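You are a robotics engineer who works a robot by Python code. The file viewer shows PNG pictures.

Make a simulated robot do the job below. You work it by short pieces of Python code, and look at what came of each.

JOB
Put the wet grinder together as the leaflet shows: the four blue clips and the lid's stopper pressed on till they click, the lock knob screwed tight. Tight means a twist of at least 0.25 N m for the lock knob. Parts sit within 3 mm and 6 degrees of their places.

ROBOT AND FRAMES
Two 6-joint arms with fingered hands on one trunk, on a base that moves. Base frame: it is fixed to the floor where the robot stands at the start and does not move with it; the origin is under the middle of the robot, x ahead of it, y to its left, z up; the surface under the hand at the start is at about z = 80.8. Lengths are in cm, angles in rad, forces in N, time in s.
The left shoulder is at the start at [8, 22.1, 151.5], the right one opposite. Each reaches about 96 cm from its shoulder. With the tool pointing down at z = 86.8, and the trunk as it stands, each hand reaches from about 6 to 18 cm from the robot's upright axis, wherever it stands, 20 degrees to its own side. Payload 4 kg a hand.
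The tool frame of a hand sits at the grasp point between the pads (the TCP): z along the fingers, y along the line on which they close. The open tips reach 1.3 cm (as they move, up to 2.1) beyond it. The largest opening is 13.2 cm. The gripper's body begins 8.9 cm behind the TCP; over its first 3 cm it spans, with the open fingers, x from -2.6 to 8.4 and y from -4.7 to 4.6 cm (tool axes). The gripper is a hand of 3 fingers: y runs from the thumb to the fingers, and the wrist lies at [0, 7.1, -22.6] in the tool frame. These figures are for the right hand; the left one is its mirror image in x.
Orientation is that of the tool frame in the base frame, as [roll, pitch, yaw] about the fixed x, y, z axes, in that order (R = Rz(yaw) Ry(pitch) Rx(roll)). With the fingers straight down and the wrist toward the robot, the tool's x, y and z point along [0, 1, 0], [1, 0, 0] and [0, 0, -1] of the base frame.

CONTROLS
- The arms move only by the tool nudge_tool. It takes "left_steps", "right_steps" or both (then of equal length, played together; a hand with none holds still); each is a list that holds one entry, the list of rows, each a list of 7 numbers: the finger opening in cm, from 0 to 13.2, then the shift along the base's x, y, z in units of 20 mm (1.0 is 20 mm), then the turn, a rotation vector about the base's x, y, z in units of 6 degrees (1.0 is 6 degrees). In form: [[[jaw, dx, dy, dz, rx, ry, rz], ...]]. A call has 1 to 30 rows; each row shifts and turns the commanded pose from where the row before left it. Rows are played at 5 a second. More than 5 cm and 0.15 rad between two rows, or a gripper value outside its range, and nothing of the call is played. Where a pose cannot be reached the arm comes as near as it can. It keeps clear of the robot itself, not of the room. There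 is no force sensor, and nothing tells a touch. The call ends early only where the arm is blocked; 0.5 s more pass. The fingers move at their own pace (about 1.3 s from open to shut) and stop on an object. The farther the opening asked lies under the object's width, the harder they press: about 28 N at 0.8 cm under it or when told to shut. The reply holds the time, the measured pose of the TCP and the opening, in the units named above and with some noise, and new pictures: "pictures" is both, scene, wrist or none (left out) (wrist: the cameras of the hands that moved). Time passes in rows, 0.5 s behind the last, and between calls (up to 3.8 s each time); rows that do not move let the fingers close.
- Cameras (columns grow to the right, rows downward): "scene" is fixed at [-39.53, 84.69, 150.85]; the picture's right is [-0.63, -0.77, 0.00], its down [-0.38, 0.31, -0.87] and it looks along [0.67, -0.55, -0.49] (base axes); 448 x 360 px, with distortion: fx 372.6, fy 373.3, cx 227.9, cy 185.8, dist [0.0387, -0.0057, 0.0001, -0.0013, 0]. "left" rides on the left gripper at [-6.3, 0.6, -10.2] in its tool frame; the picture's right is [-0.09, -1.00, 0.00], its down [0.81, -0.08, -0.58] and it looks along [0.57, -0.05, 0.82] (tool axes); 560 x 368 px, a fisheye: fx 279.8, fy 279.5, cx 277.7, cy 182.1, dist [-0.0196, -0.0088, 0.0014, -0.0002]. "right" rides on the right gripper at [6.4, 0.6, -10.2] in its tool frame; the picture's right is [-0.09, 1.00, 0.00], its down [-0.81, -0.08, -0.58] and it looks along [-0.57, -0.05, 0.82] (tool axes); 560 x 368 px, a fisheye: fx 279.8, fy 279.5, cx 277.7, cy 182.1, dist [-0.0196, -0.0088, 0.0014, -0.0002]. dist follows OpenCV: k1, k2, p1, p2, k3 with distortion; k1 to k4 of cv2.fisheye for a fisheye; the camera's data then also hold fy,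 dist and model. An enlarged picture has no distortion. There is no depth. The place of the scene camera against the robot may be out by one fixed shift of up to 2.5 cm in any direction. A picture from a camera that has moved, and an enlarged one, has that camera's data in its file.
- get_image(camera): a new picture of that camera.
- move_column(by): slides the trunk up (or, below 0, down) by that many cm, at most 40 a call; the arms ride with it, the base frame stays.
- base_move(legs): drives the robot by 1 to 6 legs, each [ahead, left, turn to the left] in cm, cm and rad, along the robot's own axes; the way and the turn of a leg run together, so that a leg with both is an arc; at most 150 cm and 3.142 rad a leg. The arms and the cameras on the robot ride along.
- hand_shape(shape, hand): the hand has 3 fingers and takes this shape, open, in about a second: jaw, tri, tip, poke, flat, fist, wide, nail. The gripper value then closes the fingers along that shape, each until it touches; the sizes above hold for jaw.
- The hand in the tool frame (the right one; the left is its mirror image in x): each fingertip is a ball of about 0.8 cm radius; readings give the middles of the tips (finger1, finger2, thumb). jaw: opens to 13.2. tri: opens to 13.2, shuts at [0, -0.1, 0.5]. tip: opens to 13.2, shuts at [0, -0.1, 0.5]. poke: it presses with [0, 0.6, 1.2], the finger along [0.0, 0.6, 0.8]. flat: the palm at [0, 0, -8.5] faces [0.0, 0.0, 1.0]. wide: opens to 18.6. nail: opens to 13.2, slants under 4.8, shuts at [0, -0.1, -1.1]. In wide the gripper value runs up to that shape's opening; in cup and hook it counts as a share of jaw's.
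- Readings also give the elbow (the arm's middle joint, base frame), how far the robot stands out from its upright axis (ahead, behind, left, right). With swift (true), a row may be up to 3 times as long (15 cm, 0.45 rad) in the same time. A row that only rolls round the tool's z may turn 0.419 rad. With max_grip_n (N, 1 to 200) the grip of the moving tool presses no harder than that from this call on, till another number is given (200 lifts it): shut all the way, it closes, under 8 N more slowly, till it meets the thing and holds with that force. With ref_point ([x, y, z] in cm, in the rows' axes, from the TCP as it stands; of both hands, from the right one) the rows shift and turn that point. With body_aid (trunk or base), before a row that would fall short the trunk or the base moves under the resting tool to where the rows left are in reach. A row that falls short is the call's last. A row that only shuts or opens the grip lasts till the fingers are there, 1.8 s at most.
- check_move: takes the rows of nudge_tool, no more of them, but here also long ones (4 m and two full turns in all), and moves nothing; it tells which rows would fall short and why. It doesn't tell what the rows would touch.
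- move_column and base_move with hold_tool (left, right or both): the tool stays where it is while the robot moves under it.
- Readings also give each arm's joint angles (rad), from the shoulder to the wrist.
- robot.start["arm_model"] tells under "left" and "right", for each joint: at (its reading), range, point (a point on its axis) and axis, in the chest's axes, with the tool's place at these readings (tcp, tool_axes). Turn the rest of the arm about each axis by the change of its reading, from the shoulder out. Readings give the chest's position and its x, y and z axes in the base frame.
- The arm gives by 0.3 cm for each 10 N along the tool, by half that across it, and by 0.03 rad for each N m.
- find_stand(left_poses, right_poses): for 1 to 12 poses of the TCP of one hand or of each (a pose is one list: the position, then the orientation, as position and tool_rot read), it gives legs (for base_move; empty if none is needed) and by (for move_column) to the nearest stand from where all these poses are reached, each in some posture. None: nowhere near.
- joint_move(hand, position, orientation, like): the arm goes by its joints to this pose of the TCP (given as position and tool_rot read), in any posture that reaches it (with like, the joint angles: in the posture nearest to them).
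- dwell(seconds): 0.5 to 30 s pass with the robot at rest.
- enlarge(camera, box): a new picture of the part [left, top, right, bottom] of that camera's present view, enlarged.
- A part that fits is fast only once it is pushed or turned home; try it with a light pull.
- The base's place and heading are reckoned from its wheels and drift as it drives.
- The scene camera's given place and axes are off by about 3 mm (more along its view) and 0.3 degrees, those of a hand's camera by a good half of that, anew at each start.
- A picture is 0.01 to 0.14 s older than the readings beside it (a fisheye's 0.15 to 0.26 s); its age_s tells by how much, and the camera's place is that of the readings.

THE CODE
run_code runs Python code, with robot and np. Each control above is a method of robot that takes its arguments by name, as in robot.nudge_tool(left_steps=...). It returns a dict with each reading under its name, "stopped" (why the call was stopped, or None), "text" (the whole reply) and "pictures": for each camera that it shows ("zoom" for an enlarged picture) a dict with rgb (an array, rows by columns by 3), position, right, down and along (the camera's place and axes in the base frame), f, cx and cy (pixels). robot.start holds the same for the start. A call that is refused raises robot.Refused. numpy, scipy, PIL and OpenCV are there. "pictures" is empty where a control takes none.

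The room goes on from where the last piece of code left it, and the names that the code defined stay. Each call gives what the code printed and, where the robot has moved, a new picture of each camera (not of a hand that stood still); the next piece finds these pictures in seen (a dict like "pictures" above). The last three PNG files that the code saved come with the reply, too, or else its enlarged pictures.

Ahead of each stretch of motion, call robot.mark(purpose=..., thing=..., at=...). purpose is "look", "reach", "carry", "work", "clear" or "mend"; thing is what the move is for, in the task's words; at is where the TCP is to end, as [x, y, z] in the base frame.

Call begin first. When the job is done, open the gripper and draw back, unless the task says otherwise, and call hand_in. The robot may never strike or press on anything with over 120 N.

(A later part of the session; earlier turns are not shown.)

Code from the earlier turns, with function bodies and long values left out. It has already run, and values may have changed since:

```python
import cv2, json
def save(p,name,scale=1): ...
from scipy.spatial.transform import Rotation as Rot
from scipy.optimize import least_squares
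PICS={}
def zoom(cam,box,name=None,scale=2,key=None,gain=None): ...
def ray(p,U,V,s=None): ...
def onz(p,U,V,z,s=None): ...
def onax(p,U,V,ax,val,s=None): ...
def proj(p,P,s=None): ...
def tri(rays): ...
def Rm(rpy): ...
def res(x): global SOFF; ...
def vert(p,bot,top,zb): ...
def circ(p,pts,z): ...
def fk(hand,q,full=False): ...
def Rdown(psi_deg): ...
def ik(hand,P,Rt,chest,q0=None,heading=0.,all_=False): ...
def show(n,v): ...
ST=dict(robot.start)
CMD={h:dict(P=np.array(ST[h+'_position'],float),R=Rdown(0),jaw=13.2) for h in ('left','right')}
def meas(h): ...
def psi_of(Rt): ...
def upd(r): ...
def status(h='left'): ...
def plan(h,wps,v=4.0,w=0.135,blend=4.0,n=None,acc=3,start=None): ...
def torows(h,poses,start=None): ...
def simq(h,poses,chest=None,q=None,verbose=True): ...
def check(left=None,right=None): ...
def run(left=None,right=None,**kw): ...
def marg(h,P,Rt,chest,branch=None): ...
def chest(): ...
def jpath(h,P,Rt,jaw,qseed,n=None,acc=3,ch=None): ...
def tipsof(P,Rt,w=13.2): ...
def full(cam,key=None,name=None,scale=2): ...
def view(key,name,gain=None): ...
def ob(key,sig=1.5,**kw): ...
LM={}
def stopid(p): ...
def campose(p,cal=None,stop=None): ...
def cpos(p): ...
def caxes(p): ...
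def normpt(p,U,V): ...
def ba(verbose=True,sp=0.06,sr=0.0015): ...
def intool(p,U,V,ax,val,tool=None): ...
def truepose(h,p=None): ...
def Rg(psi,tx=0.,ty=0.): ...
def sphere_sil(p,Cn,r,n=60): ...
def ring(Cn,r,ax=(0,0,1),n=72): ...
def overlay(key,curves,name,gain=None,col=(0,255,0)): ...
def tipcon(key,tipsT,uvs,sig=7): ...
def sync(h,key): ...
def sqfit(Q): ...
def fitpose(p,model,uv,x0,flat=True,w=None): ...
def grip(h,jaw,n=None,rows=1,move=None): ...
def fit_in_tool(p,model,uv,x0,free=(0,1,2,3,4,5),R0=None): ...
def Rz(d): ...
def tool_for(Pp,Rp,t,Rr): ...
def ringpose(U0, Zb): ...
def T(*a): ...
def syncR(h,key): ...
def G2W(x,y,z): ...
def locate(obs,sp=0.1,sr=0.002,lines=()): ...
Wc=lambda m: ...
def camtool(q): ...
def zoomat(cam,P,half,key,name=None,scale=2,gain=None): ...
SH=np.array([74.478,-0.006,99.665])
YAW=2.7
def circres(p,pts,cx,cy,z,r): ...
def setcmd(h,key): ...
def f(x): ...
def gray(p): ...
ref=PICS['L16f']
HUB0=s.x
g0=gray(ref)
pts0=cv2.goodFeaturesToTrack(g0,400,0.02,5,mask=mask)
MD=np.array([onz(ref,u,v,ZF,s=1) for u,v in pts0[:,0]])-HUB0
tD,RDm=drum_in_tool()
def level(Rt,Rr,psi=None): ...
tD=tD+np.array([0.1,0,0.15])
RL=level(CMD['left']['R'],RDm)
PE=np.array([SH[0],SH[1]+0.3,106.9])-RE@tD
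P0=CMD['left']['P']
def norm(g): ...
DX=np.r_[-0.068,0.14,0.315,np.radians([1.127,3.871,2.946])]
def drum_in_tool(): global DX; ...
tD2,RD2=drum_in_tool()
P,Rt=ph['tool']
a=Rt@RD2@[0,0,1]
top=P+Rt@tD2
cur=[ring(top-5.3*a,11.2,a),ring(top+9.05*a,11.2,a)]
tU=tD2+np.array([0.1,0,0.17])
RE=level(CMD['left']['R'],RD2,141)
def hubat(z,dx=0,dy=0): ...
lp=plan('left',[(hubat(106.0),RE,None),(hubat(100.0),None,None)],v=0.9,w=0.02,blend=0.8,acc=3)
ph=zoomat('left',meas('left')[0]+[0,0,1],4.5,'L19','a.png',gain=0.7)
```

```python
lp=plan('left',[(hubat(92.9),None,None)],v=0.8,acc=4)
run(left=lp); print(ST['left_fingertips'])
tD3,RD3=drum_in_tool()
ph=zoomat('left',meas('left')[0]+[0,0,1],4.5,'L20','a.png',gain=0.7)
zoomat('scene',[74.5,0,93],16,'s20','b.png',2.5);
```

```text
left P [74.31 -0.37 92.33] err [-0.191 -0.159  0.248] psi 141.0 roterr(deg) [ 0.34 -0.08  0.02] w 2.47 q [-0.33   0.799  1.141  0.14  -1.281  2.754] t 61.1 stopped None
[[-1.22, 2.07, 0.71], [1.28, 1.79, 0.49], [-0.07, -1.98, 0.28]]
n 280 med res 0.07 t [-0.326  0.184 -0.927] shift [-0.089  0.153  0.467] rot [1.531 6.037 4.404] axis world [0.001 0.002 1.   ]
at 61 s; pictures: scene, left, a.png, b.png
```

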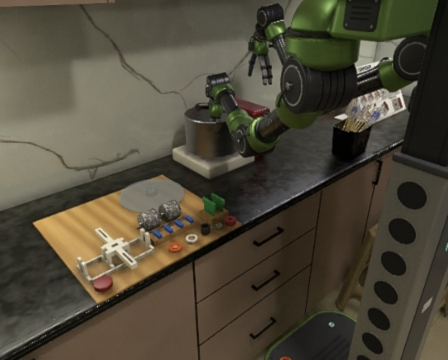

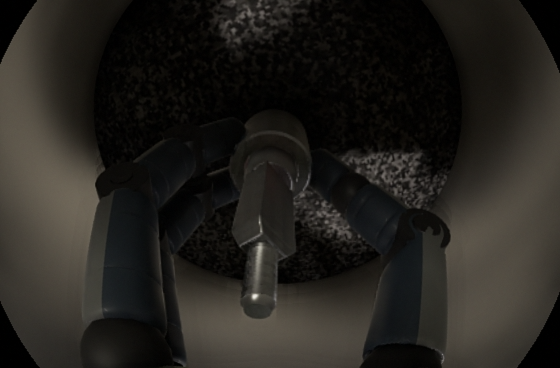

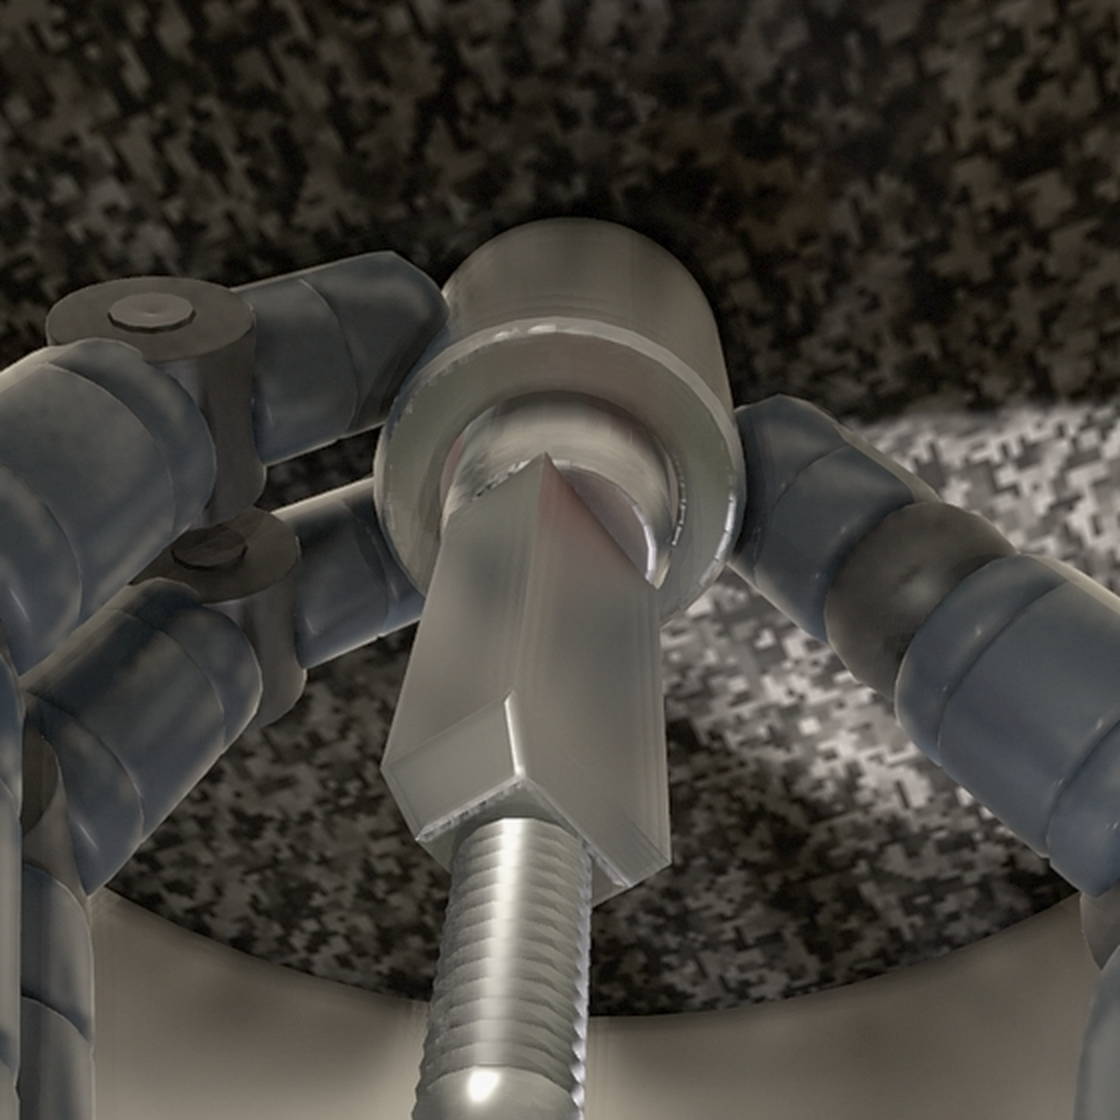

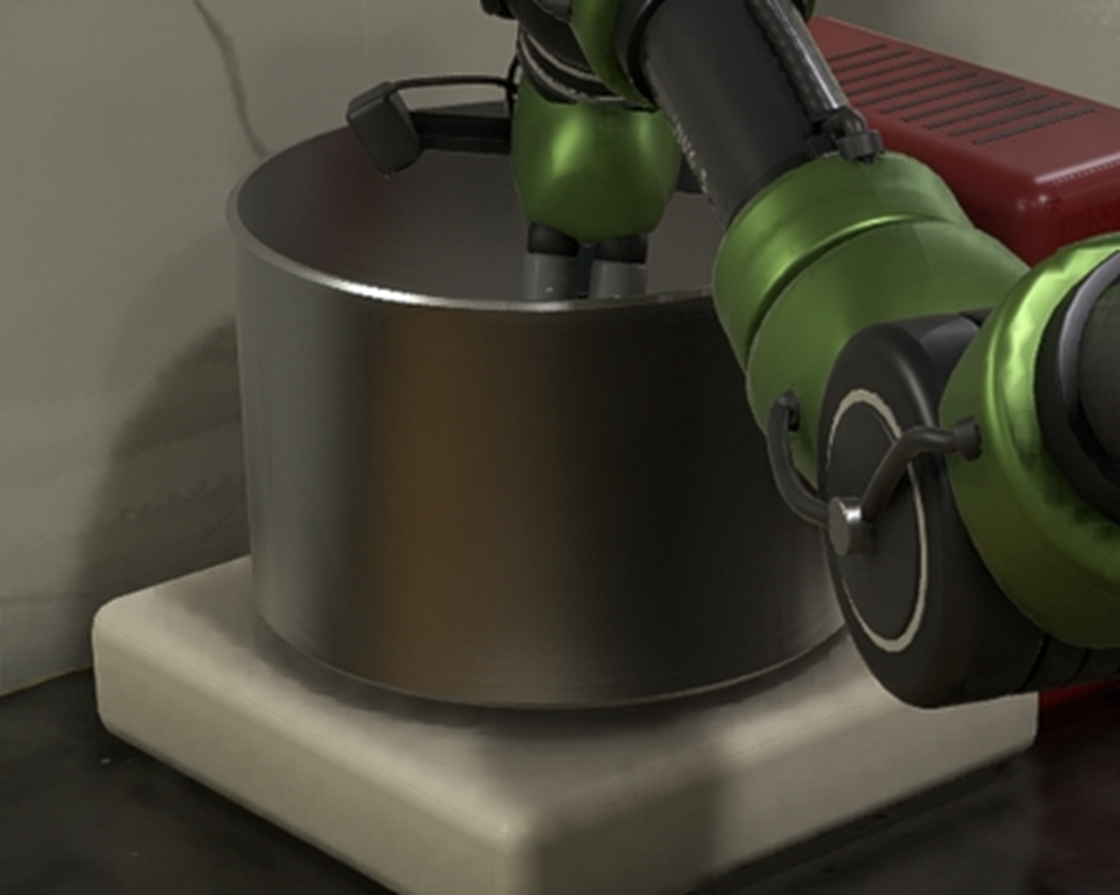

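```python
print([ (k,Rz(-YAW)@(LM[k]-SH*[1,1,0])) for k in ('key_pp','key_mp','key_mm')])
KZ=97.35
def KEY(a,b): return G2W(a*0.48,b*0.79,KZ)
locate([('L20',KEY(1,1),510,692),('L20',KEY(-1,1),383,768),('L20',KEY(1,-1),671,860)])
P,Rt=truepose('left',PICS['L20']); print('hub top',P+Rt@(tD3+[0.1,0,0.17]),P)
P0=CMD['left']['P']
run(left=plan('left',[(P0+[0,0,-0.35],None,None)],v=0.2,acc=1))
tD4,RD4=drum_in_tool()
ph=zoomat('left',meas('left')[0]+[0,0,1],4.5,'L21','a.png',gain=0.7)
```

```text
[('key_pp', array([ 0.499,  0.788, 97.348])), ('key_mp', array([-0.478,  0.788, 97.354])), ('key_mm', array([-0.439, -0.74 , 97.361]))]
stop [-0.063 -0.052 -0.046] [-0.015  0.001 -0.027] res(cm) [ 0.01 -0.01  0.01 -0.   -0.02  0.01]
hub top [74.377 -0.06  93.021] [74.407 -0.269 92.237]
left P [74.31 -0.36 92.29] err [-0.191 -0.149  0.558] psi 141.0 roterr(deg) [ 0.34 -0.08  0.02] w 2.48 q [-0.33   0.799  1.138  0.14  -1.279  2.754] t 61.7 stopped None
n 280 med res 0.07 t [-0.327  0.19  -0.961] shift [-0.09   0.159  0.434] rot [1.518 6.013 4.427] axis world [0.001 0.001 1.   ]
at 62 s; pictures: scene, a.png
```

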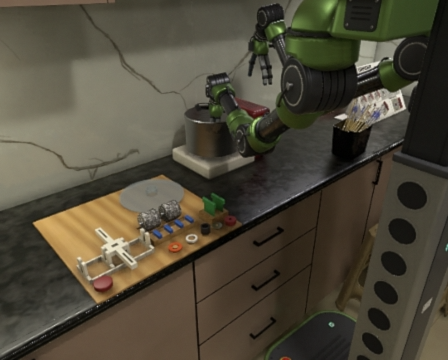

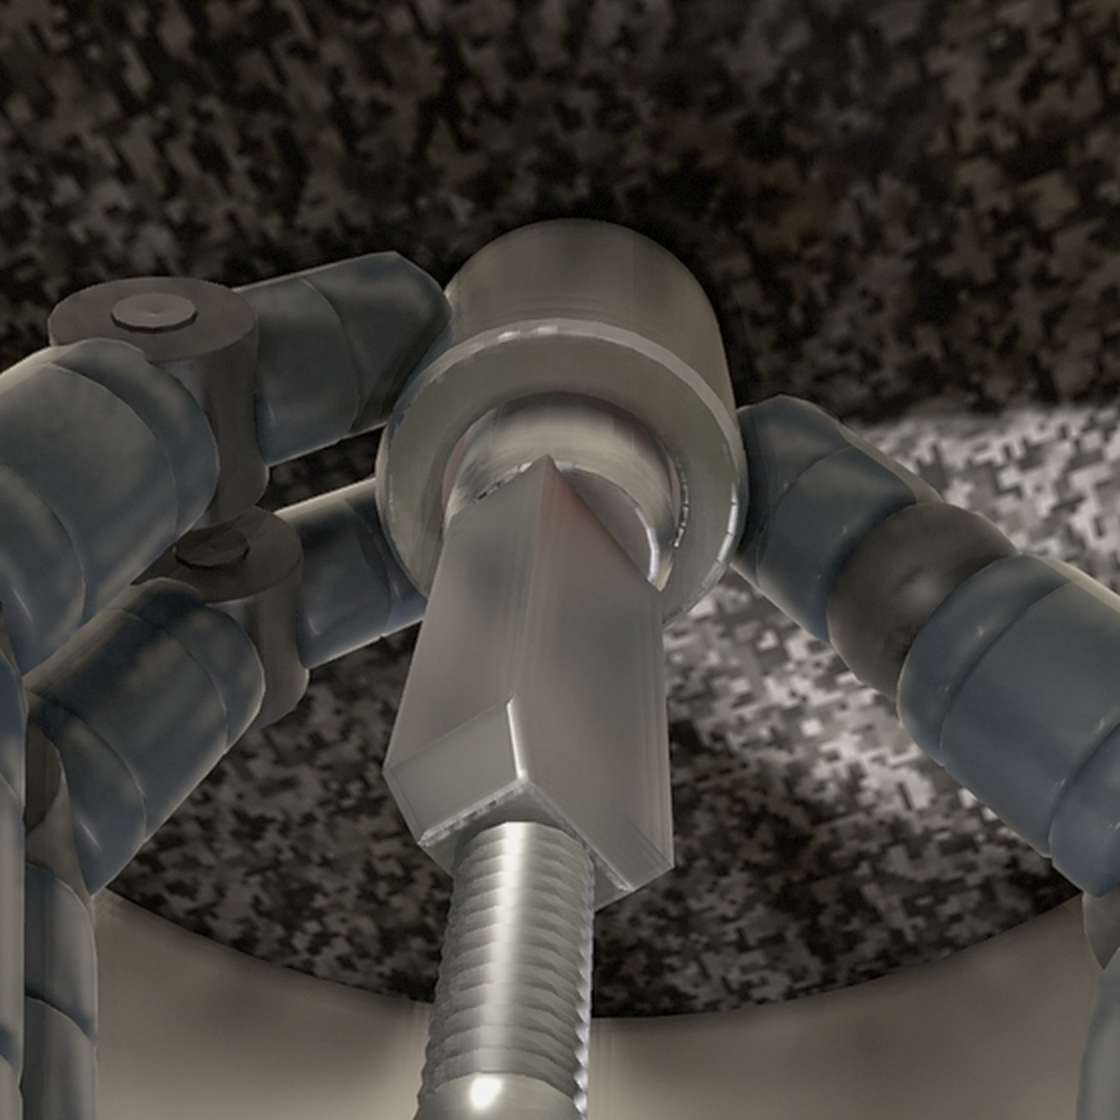

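```python
robot.mark(purpose='clear',thing='drum',at=[74.5,-0.2,102.5])
grip('left',5.4,rows=3,move=[0,0,0.6])
r=upd(robot.move_column(by=10,hold_tool='right')); CMD['left']['P']=CMD['left']['P']+[0,0,10]; status('left'); status('right')
ph=zoomat('left',[74.5,0,94],4.5,'L22','a.png',gain=0.6)
zoomat('right',[74.5,0,95],6,'R22','b.png',gain=0.6)
def circ2(views,x0):
    s=least_squares(lambda x:np.concatenate([circres(PICS[k],pts,*x) for k,pts in views]),x0); print(s.x,np.abs(s.fun).max().round(3)); return s.x
OR=circ2([('s_clips',[(502,768),(540,718),(610,705),(680,730),(693,762),(660,808),(580,825),(520,805)]),('L1_clips',[(248,585),(275,520),(340,493),(410,515),(470,625),(450,695),(385,723),(290,685)]),('L2_clips',[(314,580),(340,520),(390,504),(460,520),(533,630),(510,695),(450,716),(360,675)])],[34.4,44.3,82.9,1.9])
circ2([('s_clips',[(545,765),(597,731),(650,763),(597,797)]),('L1_clips',[(298,600),(350,546),(422,620),(372,676)]),('L2_clips',[(362,600),(408,553),(483,620),(437,672)])],[34.4,44.3,82.9,1.05])
WH=circ2([('s_clips',[(744,652),(780,603),(840,591),(895,612),(910,645),(880,688),(820,702),(765,687)]),('L1_clips',[(500,865),(525,810),(580,784),(650,805),(686,880),(665,940),(605,965),(535,935)])],[34.7,38.7,83.3,1.8])
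circ2([('s_clips',[(775,647),(828,610),(878,645),(828,680)]),('L1_clips',[(535,870),(590,819),(651,878),(598,930)])],[34.7,38.7,83.3,1.1])
print(vert(PICS['s_clips'],(590,839),(590,825),OR[2]-0.4),vert(PICS['s_clips'],(827,716),(827,702),WH[2]-0.6),vert(PICS['s_clips'],(827,716),(827,687),WH[2]-0.6))
overlay('s_clips',[ring(OR[:3],OR[3]),ring(OR[:3]-[0,0,.4],OR[3]),ring(WH[:3],WH[3]),ring(WH[:3]-[0,0,.6],WH[3])],'c.png')
```

```text
left P [74.62 -0.27 92.46] err [ 0.119 -0.059  0.128] psi 141.0 roterr(deg) [ 0.37 -0.04  0.03] w 5.42 q [-0.33   0.808  1.122  0.138 -1.274  2.752] t 63.7 stopped None
[[-1.2, 3.49, 0.58], [1.17, 3.52, 0.56], [0.09, -3.6, 0.41]]
left P [ 74.65  -0.32 102.38] err [ 0.149 -0.109  0.048] psi 141.0 roterr(deg) [ 0.37 -0.04  0.03] w 5.42 q [-0.328  0.808  1.124  0.14  -1.276  2.752] t 66.0 stopped None
right P [ 69.48 -19.72 113.85] err [-0.02 -0.22 -0.15] psi 165.0 roterr(deg) [ 0.12  0.   -0.02] w 13.19 q [-0.079  0.735  1.644 -0.218 -1.703 -2.904] t 66.0 stopped None
[34.524 44.204 82.674  1.924] 0.087
[34.509 44.208 82.691  1.067] 0.015
[34.681 38.444 82.756  1.765] 0.131
[34.675 38.469 82.803  1.098] 0.098
(array([33.044, 45.34 , 82.274]), np.float64(82.62601162566725)) (array([33.409, 39.378, 82.156]), np.float64(82.51733454766556)) (array([33.409, 39.378, 82.156]), np.float64(82.9027813145439))
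at 66 s; pictures: scene, left, a.png, b.png, c.png
```

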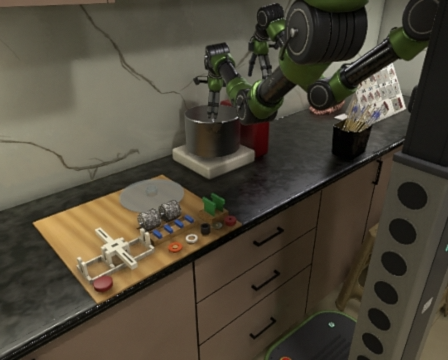

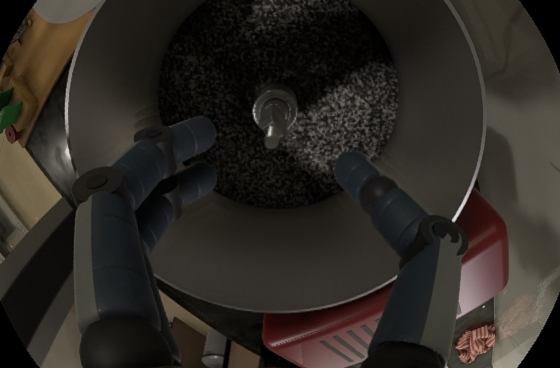

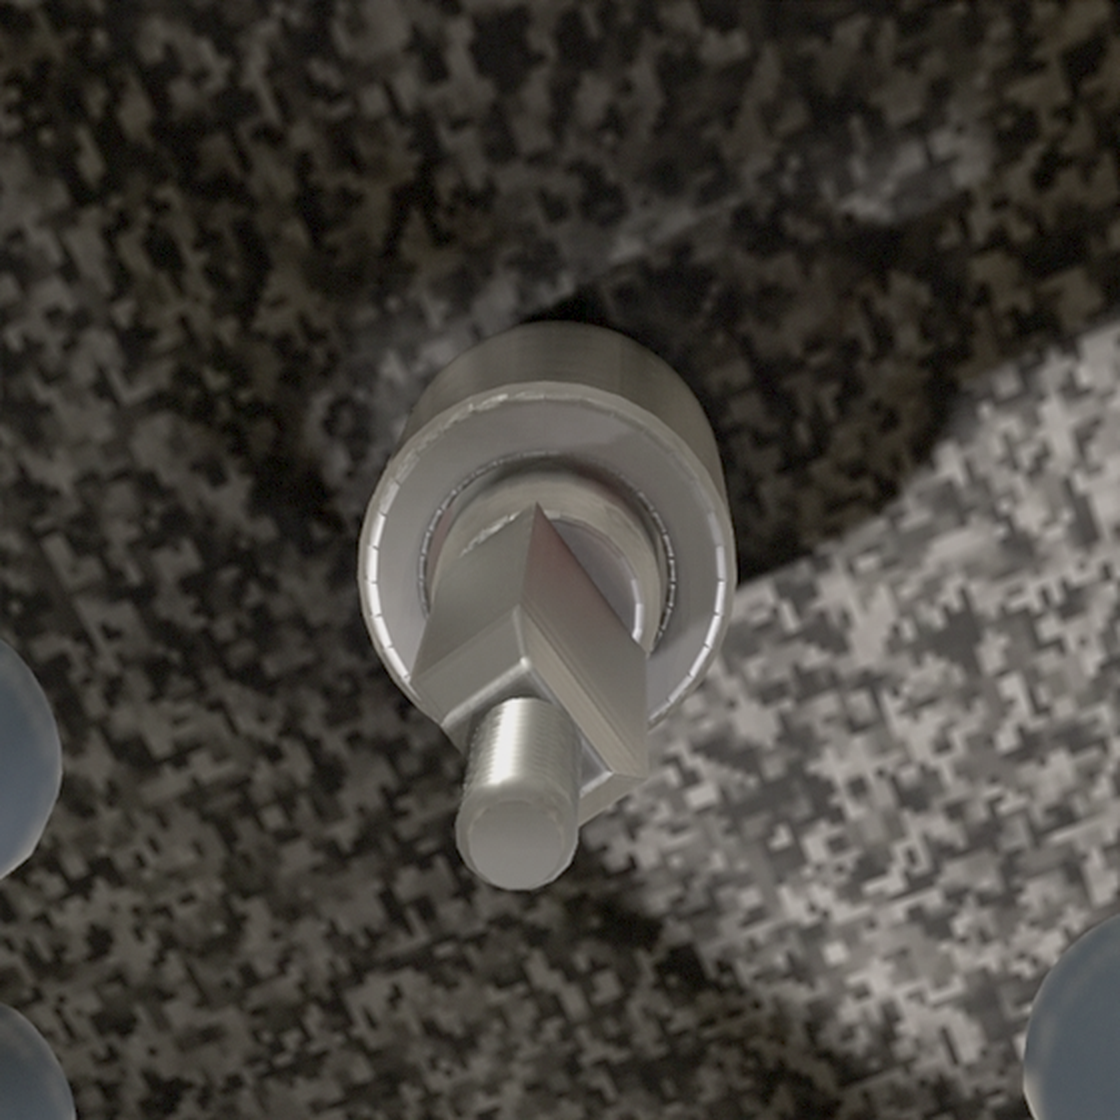

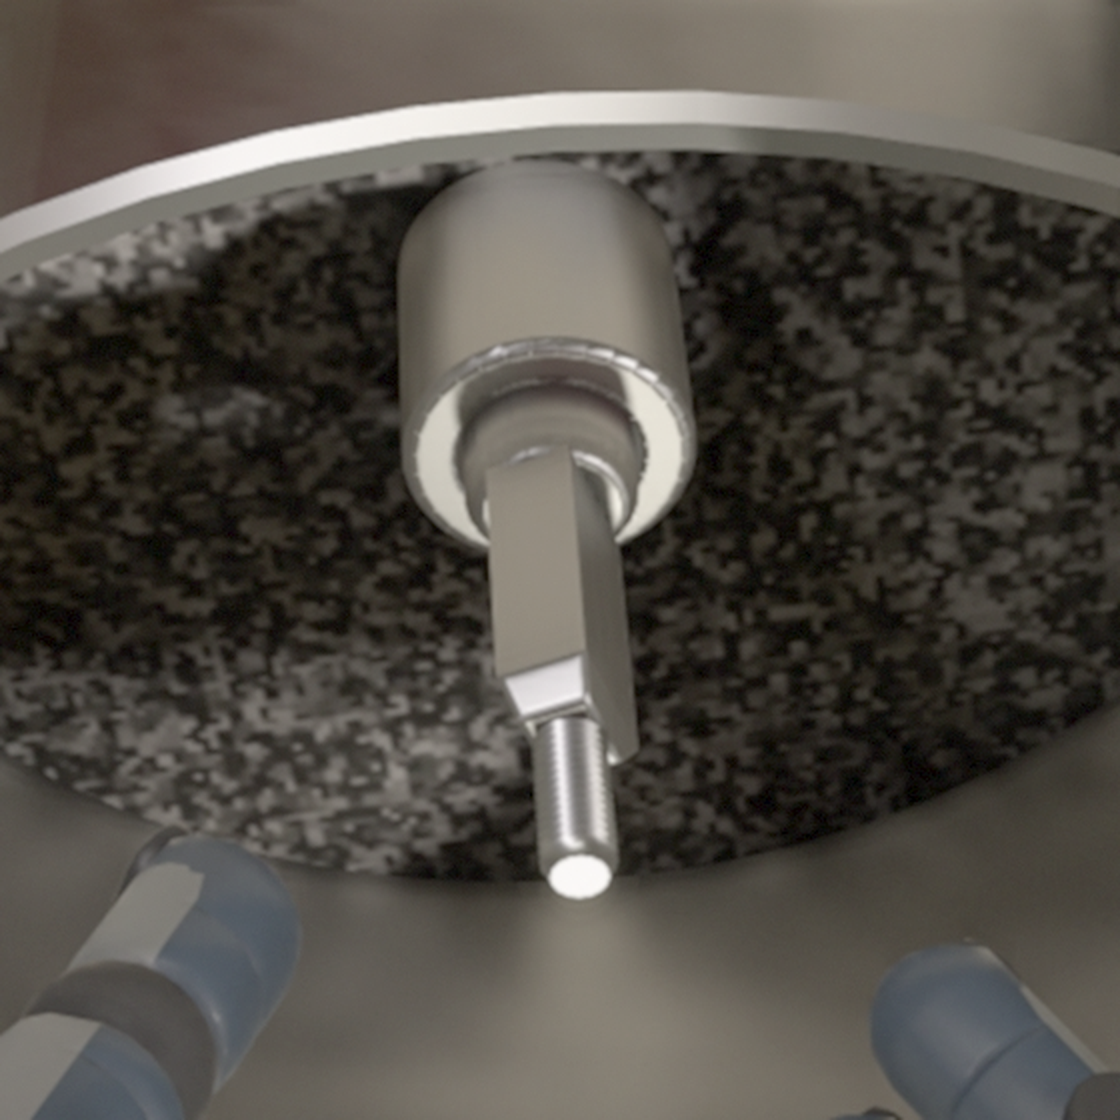

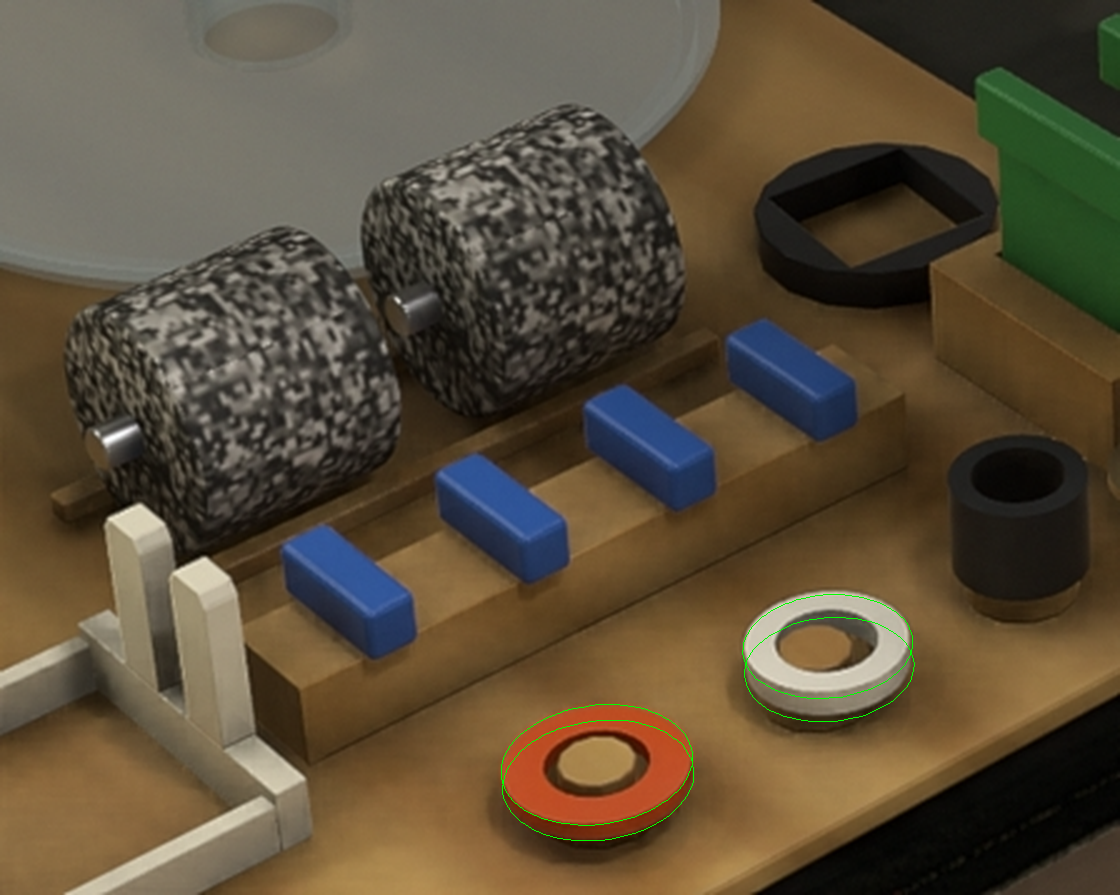

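```python
from scipy.ndimage import map_coordinates
def edgefit(keys,curvefn,x0,free=None,rng=(10,5,3),maskfn=None,verbose=True,prior=None):
    """fit params of 3D curves to colour edges. curvefn(x)-> list of (N,3) polylines (dense)."""
    x=np.array(x0,float); free=list(range(len(x))) if free is None else list(free)
    ims={k:cv2.GaussianBlur(np.sqrt(PICS[k]['rgb'].astype(np.float32)),(0,0),0.8) for k in keys}
    for R_ in rng:
        data=[]
        for k in keys:
            p=PICS[k]; im=ims[k]
            for ci,c in enumerate(curvefn(x)):
                uv=proj(p,c,1); tg=np.gradient(uv,axis=0); n=np.c_[tg[:,1],-tg[:,0]]; n/=np.linalg.norm(n,axis=1)[:,None]+1e-9
                ss=np.arange(-R_,R_+.01,0.25); Q=uv[:,None,:]+ss[None,:,None]*n[:,None,:]
                I=np.stack([map_coordinates(im[...,ch],[Q[...,1],Q[...,0]],order=1,mode='nearest') for ch in range(3)],-1)
                g=np.linalg.norm(I[:,4:]-I[:,:-4],axis=2); sm=ss[2:-2]
                j=np.argmax(g*np.exp(-0.5*(sm/(R_*0.9))**2),1); gm=g[np.arange(len(j)),j]
                ok=(gm>0.15)&(uv[:,0]>2)&(uv[:,1]>2)&(uv[:,0]<im.shape[1]-3)&(uv[:,1]<im.shape[0]-3)
                if maskfn: ok&=maskfn(k,ci,c,uv*p['s'])
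                data.append((k,ci,ok,uv+sm[j][:,None]*n,n))
        def f(y):
            xx=x.copy(); xx[free]=y; cs=curvefn(xx)
            r=np.concatenate([(((proj(PICS[k],cs[ci],1)-e)*n).sum(1))[ok] for k,ci,ok,e,n in data])
            return r if prior is None else np.r_[r,prior(xx)]
        s=least_squares(f,x[free],loss='cauchy',f_scale=0.5); x[free]=s.x
    if verbose: print('edgefit',x,'inl %.2f'%np.mean(np.abs(s.fun)<0.8),'n',len(s.fun))
    return x
def rings(ro,ri): return lambda x:[ring(x[:3],ro),ring(x[:3],ri)]
f5=lambda x:[ring(x[:3],x[3]),ring(x[:3],x[4])]
OR=edgefit(['s_clips','L1_clips','L2_clips'],f5,[34.51,44.2,82.68,1.92,1.07],rng=(3,2))
WH=edgefit(['s_clips','L1_clips'],f5,[34.6,38.5,82.95,1.75,1.1],rng=(4,2))
overlay('s_clips',f5(OR)+f5(WH)+[ring(WH[:3]-[0,0,.7],WH[3])],'c.png')
setcmd('left','L22')
RO=Rg(133,-1.2); P0=CMD['left']['P']
lp=plan('left',[([73,2,106.5],None,None),([59,19,105],Rg(140),None),([OR[0]+1,OR[1]-1,94],RO,5.2),([OR[0],OR[1],85.6],None,None)],v=4.2,blend=6)
simq('left',lp); print(np.array([q[0] for q in lp]))
robot.mark(purpose='reach',thing='orange ring',at=[OR[0],OR[1],82.95])
run(left=lp)
p=zoomat('left',OR[:3]+[0,0,1],4,'L23','a.png',gain=0.8)
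```

```text
edgefit [34.514 44.215 82.705  1.902  1.073] inl 1.00 n 432
edgefit [34.687 38.469 82.909  1.707  1.068] inl 1.00 n 288
sync [ 0.052 -0.043  0.053]
left rows 19 max ik err 0.05 at 15 
 min [-0.313 -0.072  1.155  0.15  -2.007  1.643] 
 max [ 0.895  0.803  2.158  0.761 -1.308  2.744] 
 end [ 0.895 -0.072  1.925  0.708 -1.882  1.643]
[[ 74.116   0.381 103.544]
 [ 73.142   1.747 105.587]
 [ 70.836   4.628 106.268]
 [ 68.186   7.845 105.984]
 [ 65.537  11.063 105.7  ]
 [ 62.887  14.28  105.416]
 [ 60.219  17.437 104.966]
 [ 57.51   20.467 104.165]
 [ 54.762  23.37  103.015]
 [ 51.996  26.221 101.72 ]
 [ 49.231  29.072 100.425]
 [ 46.466  31.923  99.13 ]
 [ 43.701  34.774  97.835]
 [ 40.936  37.625  96.54 ]
 [ 38.173  40.473  95.241]
 [ 36.035  42.673  93.168]
 [ 35.004  43.725  89.719]
 [ 34.677  44.052  86.973]
 [ 34.514  44.215  85.6  ]]
left P [34.39 44.11 85.71] err [-0.124 -0.105  0.11 ] psi 132.8 roterr(deg) [-0.34  0.08 -0.17] w 5.21 q [ 0.897 -0.08   1.943  0.714 -1.89   1.648] t 70.8 stopped None
at 71 s; pictures: scene, left, c.png, a.png
```

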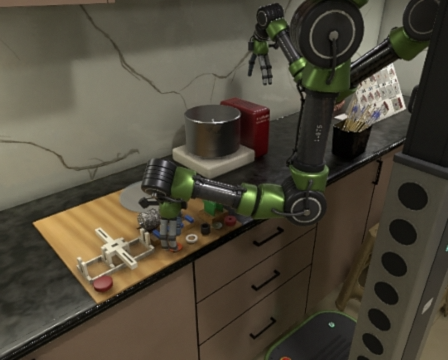

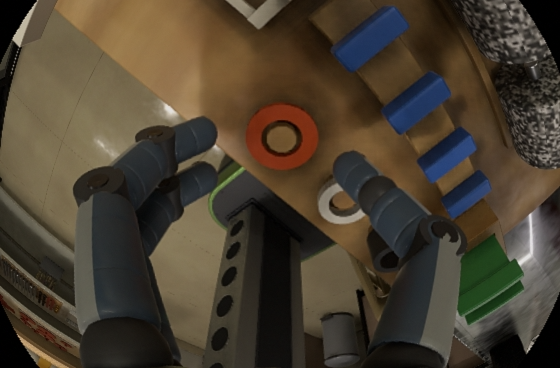

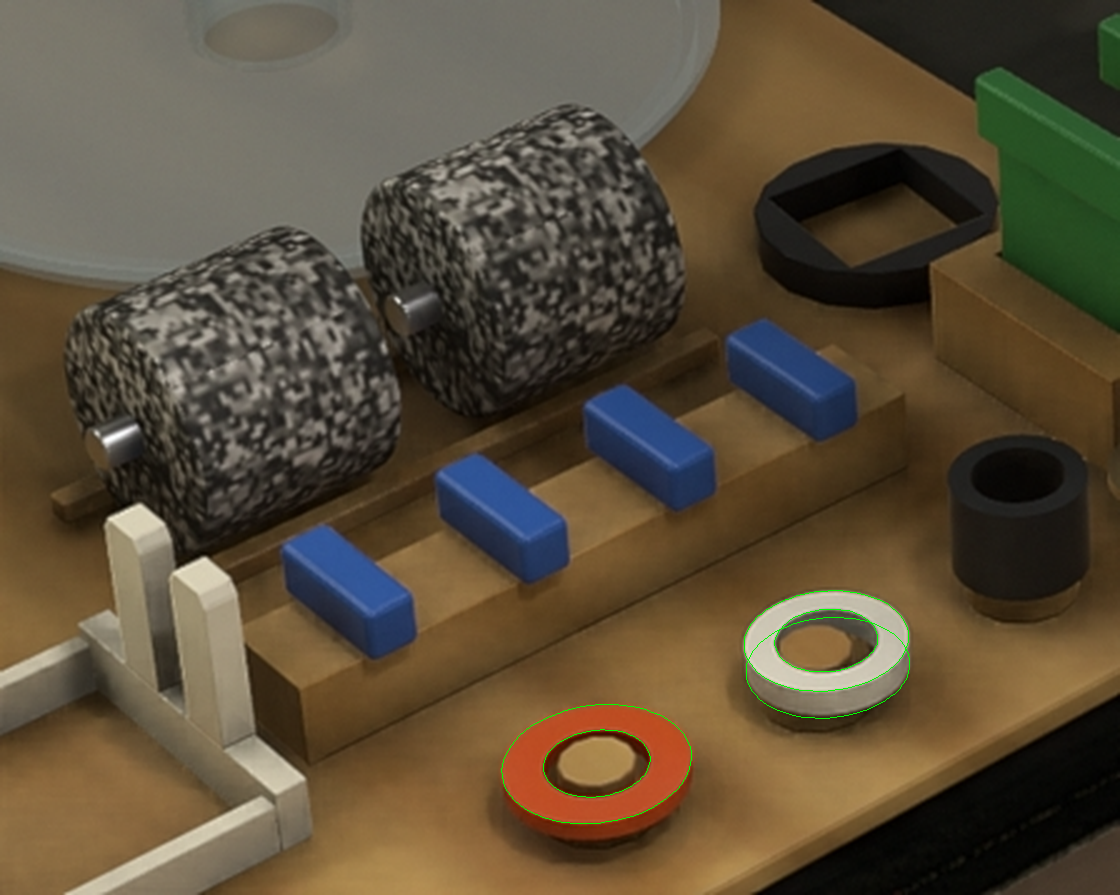

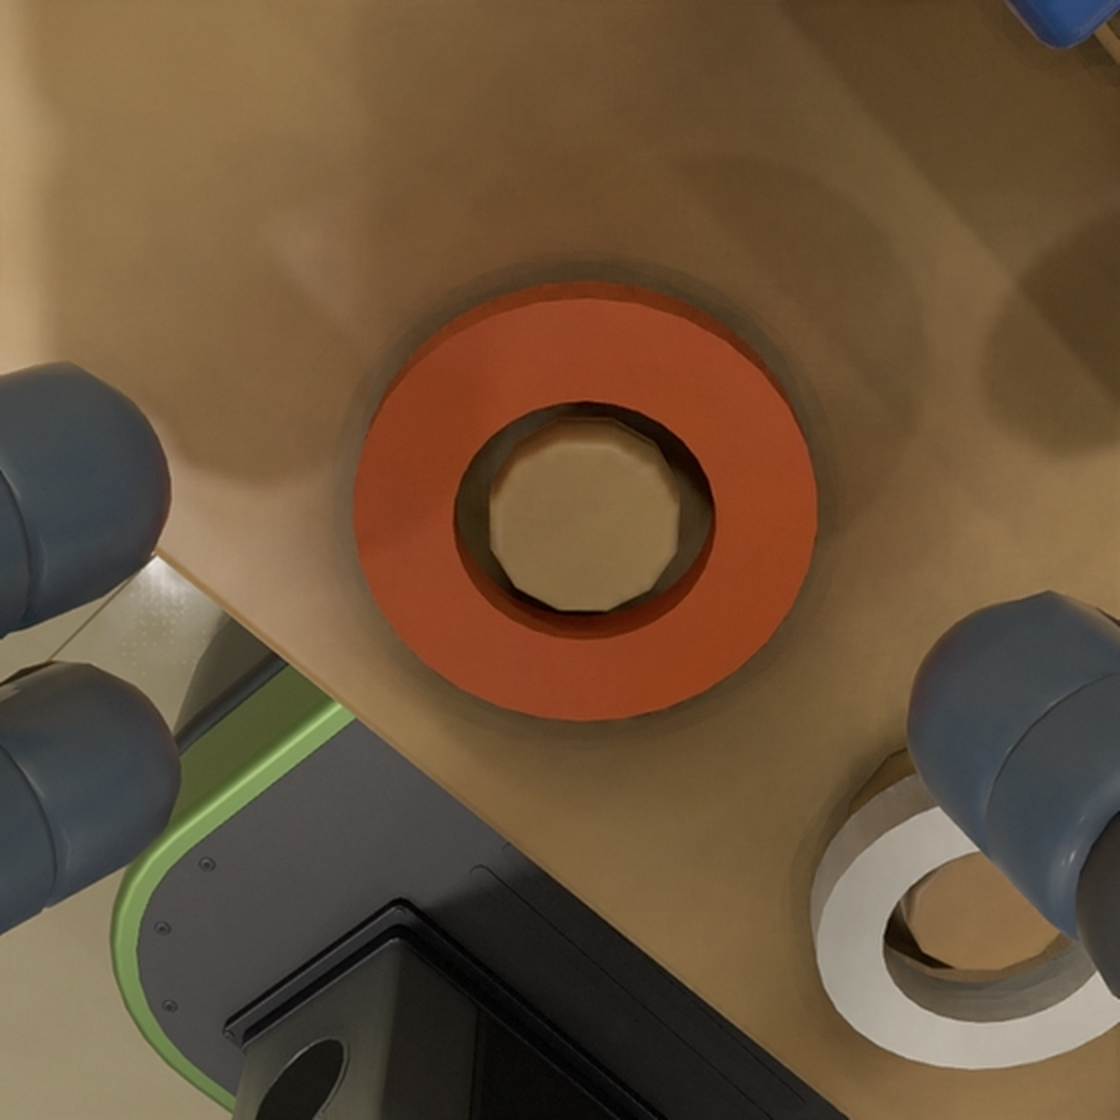

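```python
def arc(Cn,r,toward,a0,a1,ax=(0,0,1),n=30):
    ax=np.array(ax,float); ax/=np.linalg.norm(ax); e=np.array(toward)-Cn; e-=ax*(e@ax); e/=np.linalg.norm(e); b=np.cross(ax,e); t=np.radians(np.linspace(a0,a1,n))
    return np.array(Cn)+r*(np.outer(np.cos(t),e)+np.outer(np.sin(t),b))
def ringfn(key,ro,ri,thk,held=False):
    o=cpos(PICS[key])
    def fn(x):
        ax=np.array([x[3],x[4],1.]) if len(x)>3 else np.array([0,0,1.]); ax/=np.linalg.norm(ax); c=np.array(x[:3])
        if held: return [arc(c,ro,o,135,225,ax),arc(c-ax*thk,ro,o,-40,40,ax),arc(c,ro,o,-40,40,ax),ring(c,ri,ax)]
        return [arc(c,ro,o,80,280,ax),arc(c-ax*thk,ro,o,-55,55,ax),arc(c,ri,o,-100,100,ax)]
    return fn
def relfit(key,fn,x0,rng=(16,6,3),**kw):
    x=edgefit([key],fn,x0,rng=rng,**kw); P,Rt=truepose(PICS[key]['cam'],PICS[key]); print('rel',x[:3]-P,'in tool',Rt.T@(x[:3]-P)); return x,x[:3]-P,Rt.T@(x[:3]-P)
def resync_R(h,key):
    p=PICS[key]; CMD[h]['R']=Rot.from_matrix([p['tool'][1],p['read'][1]]).mean().as_matrix()
fn=ringfn('L23',1.9,1.07,0.4); x,rel,_=relfit('L23',fn,OR[:3]); overlay('L23',fn(x),'b.png',0.8)
```

```text
edgefit [34.715 44.164 82.773] inl 0.99 n 90
rel [ 0.231 -0.195 -2.875] in tool [-0.045 -0.357  2.869]
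at 71 s; pictures: b.png
```

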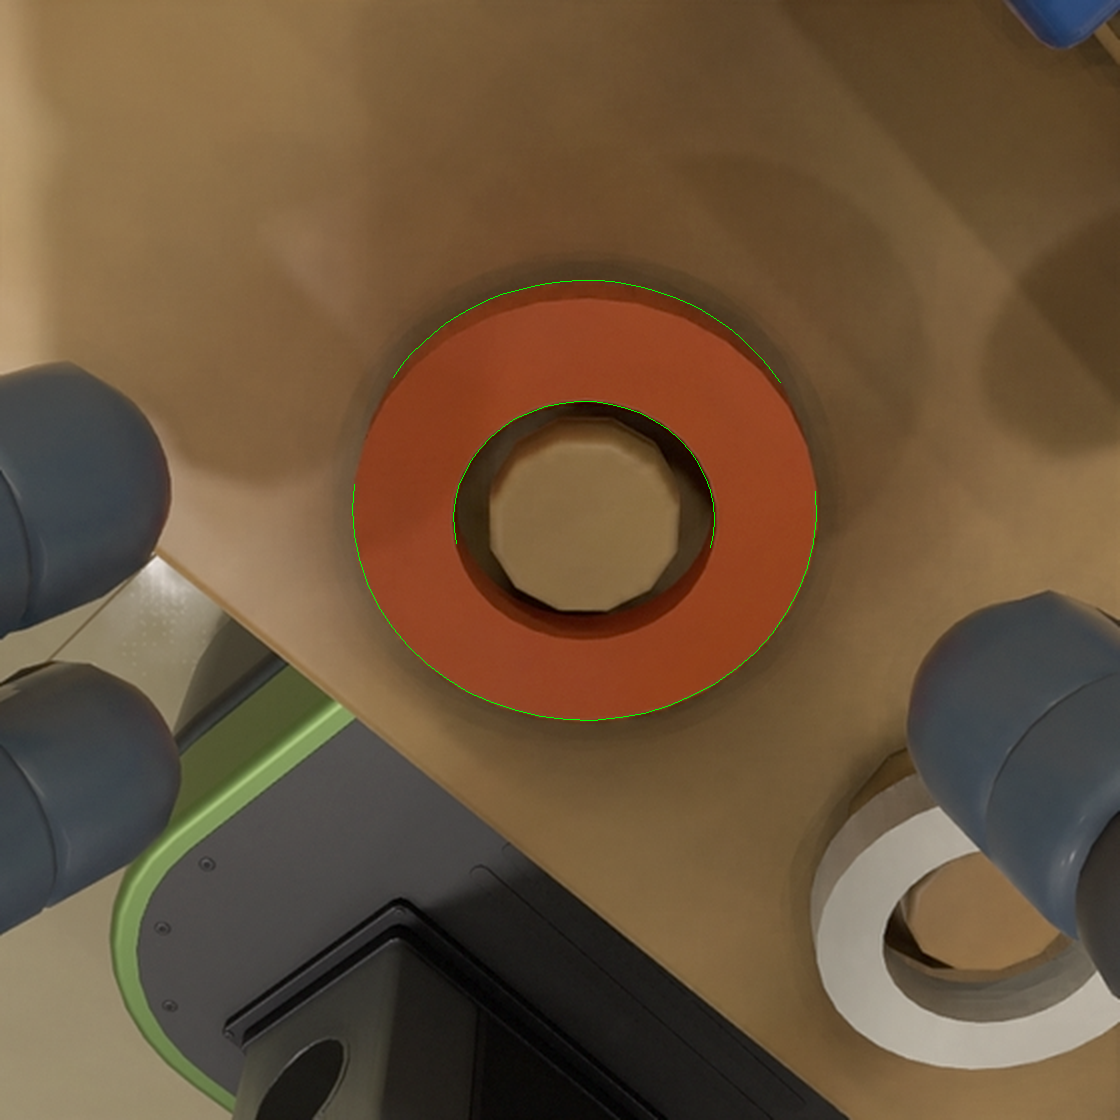

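```python
def descend_close(rel,tgt,jaw0=None,n=8,v=1.0,h='left',hold=4):
    c=CMD[h]; G=c['P']+rel-c['R']@np.array(tgt); d=G-c['P']
    wps=[(c['P']+[d[0],d[1],d[2]*0.45],None,jaw0),(G,None,None)]
    lp=plan(h,wps,v=v,blend=0.6,acc=2); j=lp[-1][2]
    lp=lp+[(G,c['R'],j)]+[(G,c['R'],0.0)]*hold
    run(**{h:lp},max_grip_n=n); print(ST[h+'_fingertips'])
descend_close(rel,[0,-0.05,0.27],jaw0=4.7)
p=zoomat('left',OR[:3],4,'L24','a.png',gain=0.8)
fn=ringfn('L24',1.9,1.07,0.4,True); P,Rt=p['tool']; x,rel,tO=relfit('L24',fn,P+Rt@[0,-.05,.27]); overlay('L24',fn(x),'a.png',0.8)
```

```text
left P [34.6  44.06 83.02] err [-0.115  0.008  0.024] psi 132.8 roterr(deg) [-0.26 -0.09 -0.17] w 3.03 q [ 0.887 -0.091  1.876  0.7   -1.824  1.604] t 73.8 stopped None
[[-1.27, 2.19, 0.47], [1.14, 1.99, 0.53], [-0.02, -2.34, 0.21]]
edgefit [34.514 43.961 82.426] inl 0.56 n 132
rel [-0.104 -0.141 -0.61 ] in tool [ 0.169 -0.044  0.609]
at 74 s; pictures: scene, left, a.png
```

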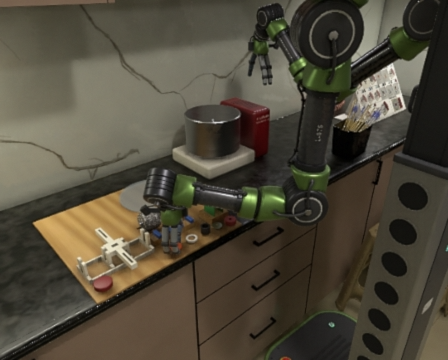

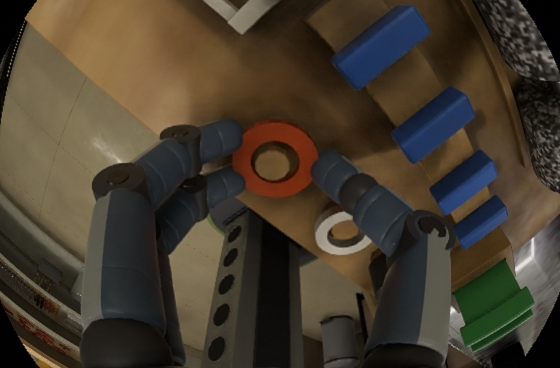

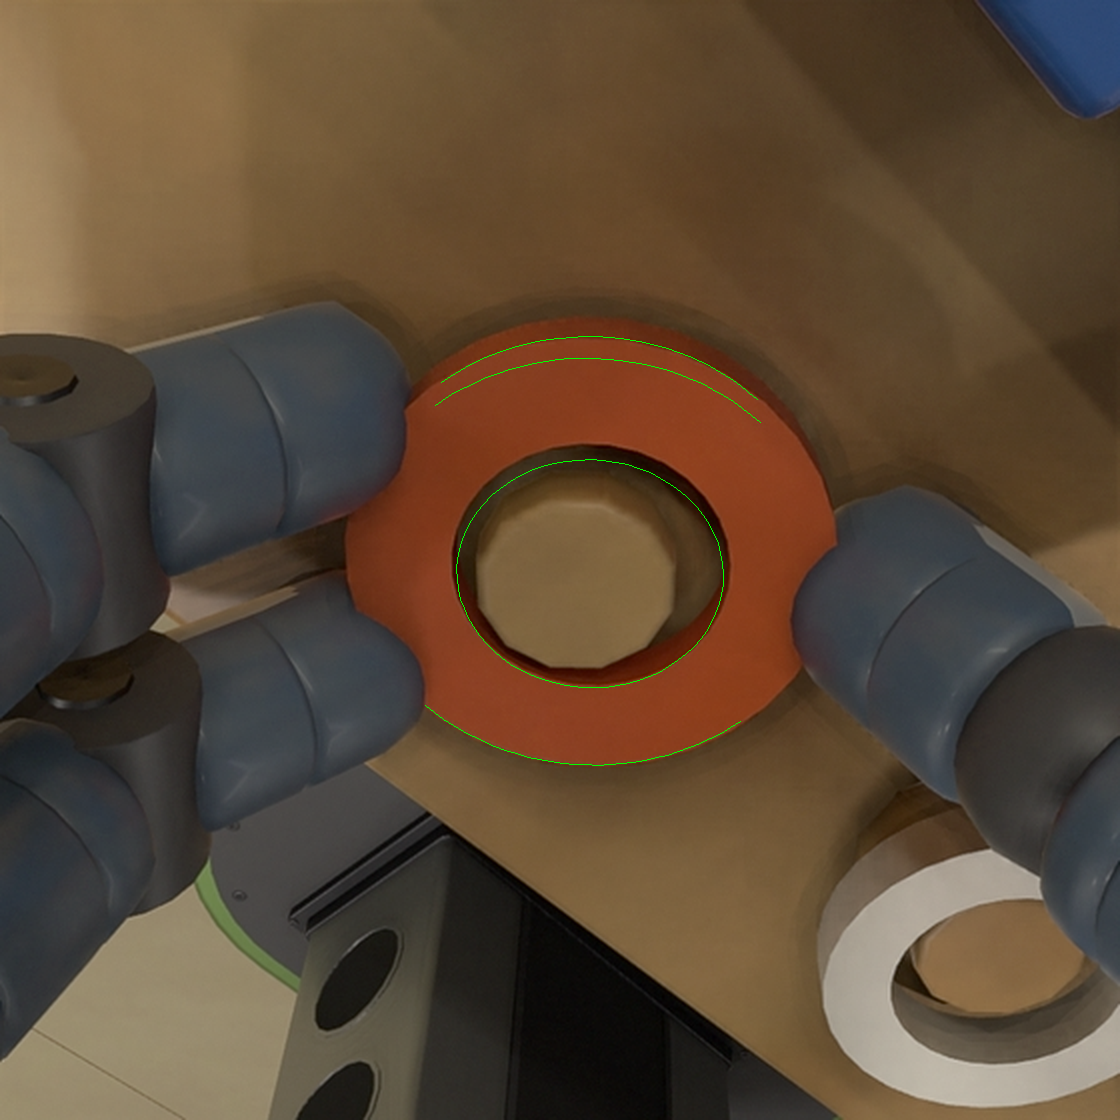

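```python
def ringfn(key,ro,ri,thk,held=False):
    o=cpos(PICS[key])
    def fn(x):
        ax=np.array([x[3],x[4],1.]) if len(x)>3 else np.array([0,0,1.]); ax/=np.linalg.norm(ax); c=np.array(x[:3])
        if held: return [arc(c,ro,o,140,215,ax),arc(c-ax*thk,ro,o,-35,50,ax),arc(c,ri,o,-105,105,ax)]
        return [arc(c,ro,o,80,280,ax),arc(c-ax*thk,ro,o,-55,55,ax),arc(c,ri,o,-100,100,ax)]
    return fn
fn=ringfn('L24',1.9,1.07,0.4,True); x,rel,tO=relfit('L24',fn,P+Rt@[-0.05,-.05,.27],rng=(8,4,2))
robot.mark(purpose='carry',thing='orange ring',at=[74.5,0,93.7])
P0=CMD['left']['P']
run(left=plan('left',[(P0+[0,0,2],None,None),(P0+[1,-1,6],None,None)],v=1.3,blend=1,acc=3)); print(ST['left_fingertips'])
p=zoomat('left',meas('left')[0],4,'L25','a.png',gain=0.8)
fn=ringfn('L25',1.9,1.07,0.4,True); P,Rt=p['tool']; x,rel,tO=relfit('L25',fn,np.r_[P+Rt@tO,0,0],rng=(8,4,2)); overlay('L25',fn(x),'a.png',0.8)
```

```text
edgefit [34.741 44.193 82.828] inl 0.97 n 90
rel [ 0.124  0.092 -0.207] in tool [-0.154 -0.021  0.207]
left P [35.69 43.03 89.16] err [-0.025 -0.022  0.164] psi 132.8 roterr(deg) [-0.25  0.16 -0.17] w 3.02 q [ 0.845 -0.063  2.025  0.733 -1.932  1.756] t 75.6 stopped None
[[-1.27, 2.19, 0.47], [1.14, 1.99, 0.53], [0.0, -2.37, 0.42]]
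edgefit [35.848 43.26  88.588  0.039  0.034] inl 0.93 n 90
rel [ 0.112  0.045 -0.321] in tool [-0.114 -0.05   0.32 ]
at 76 s; pictures: scene, left, a.png
```

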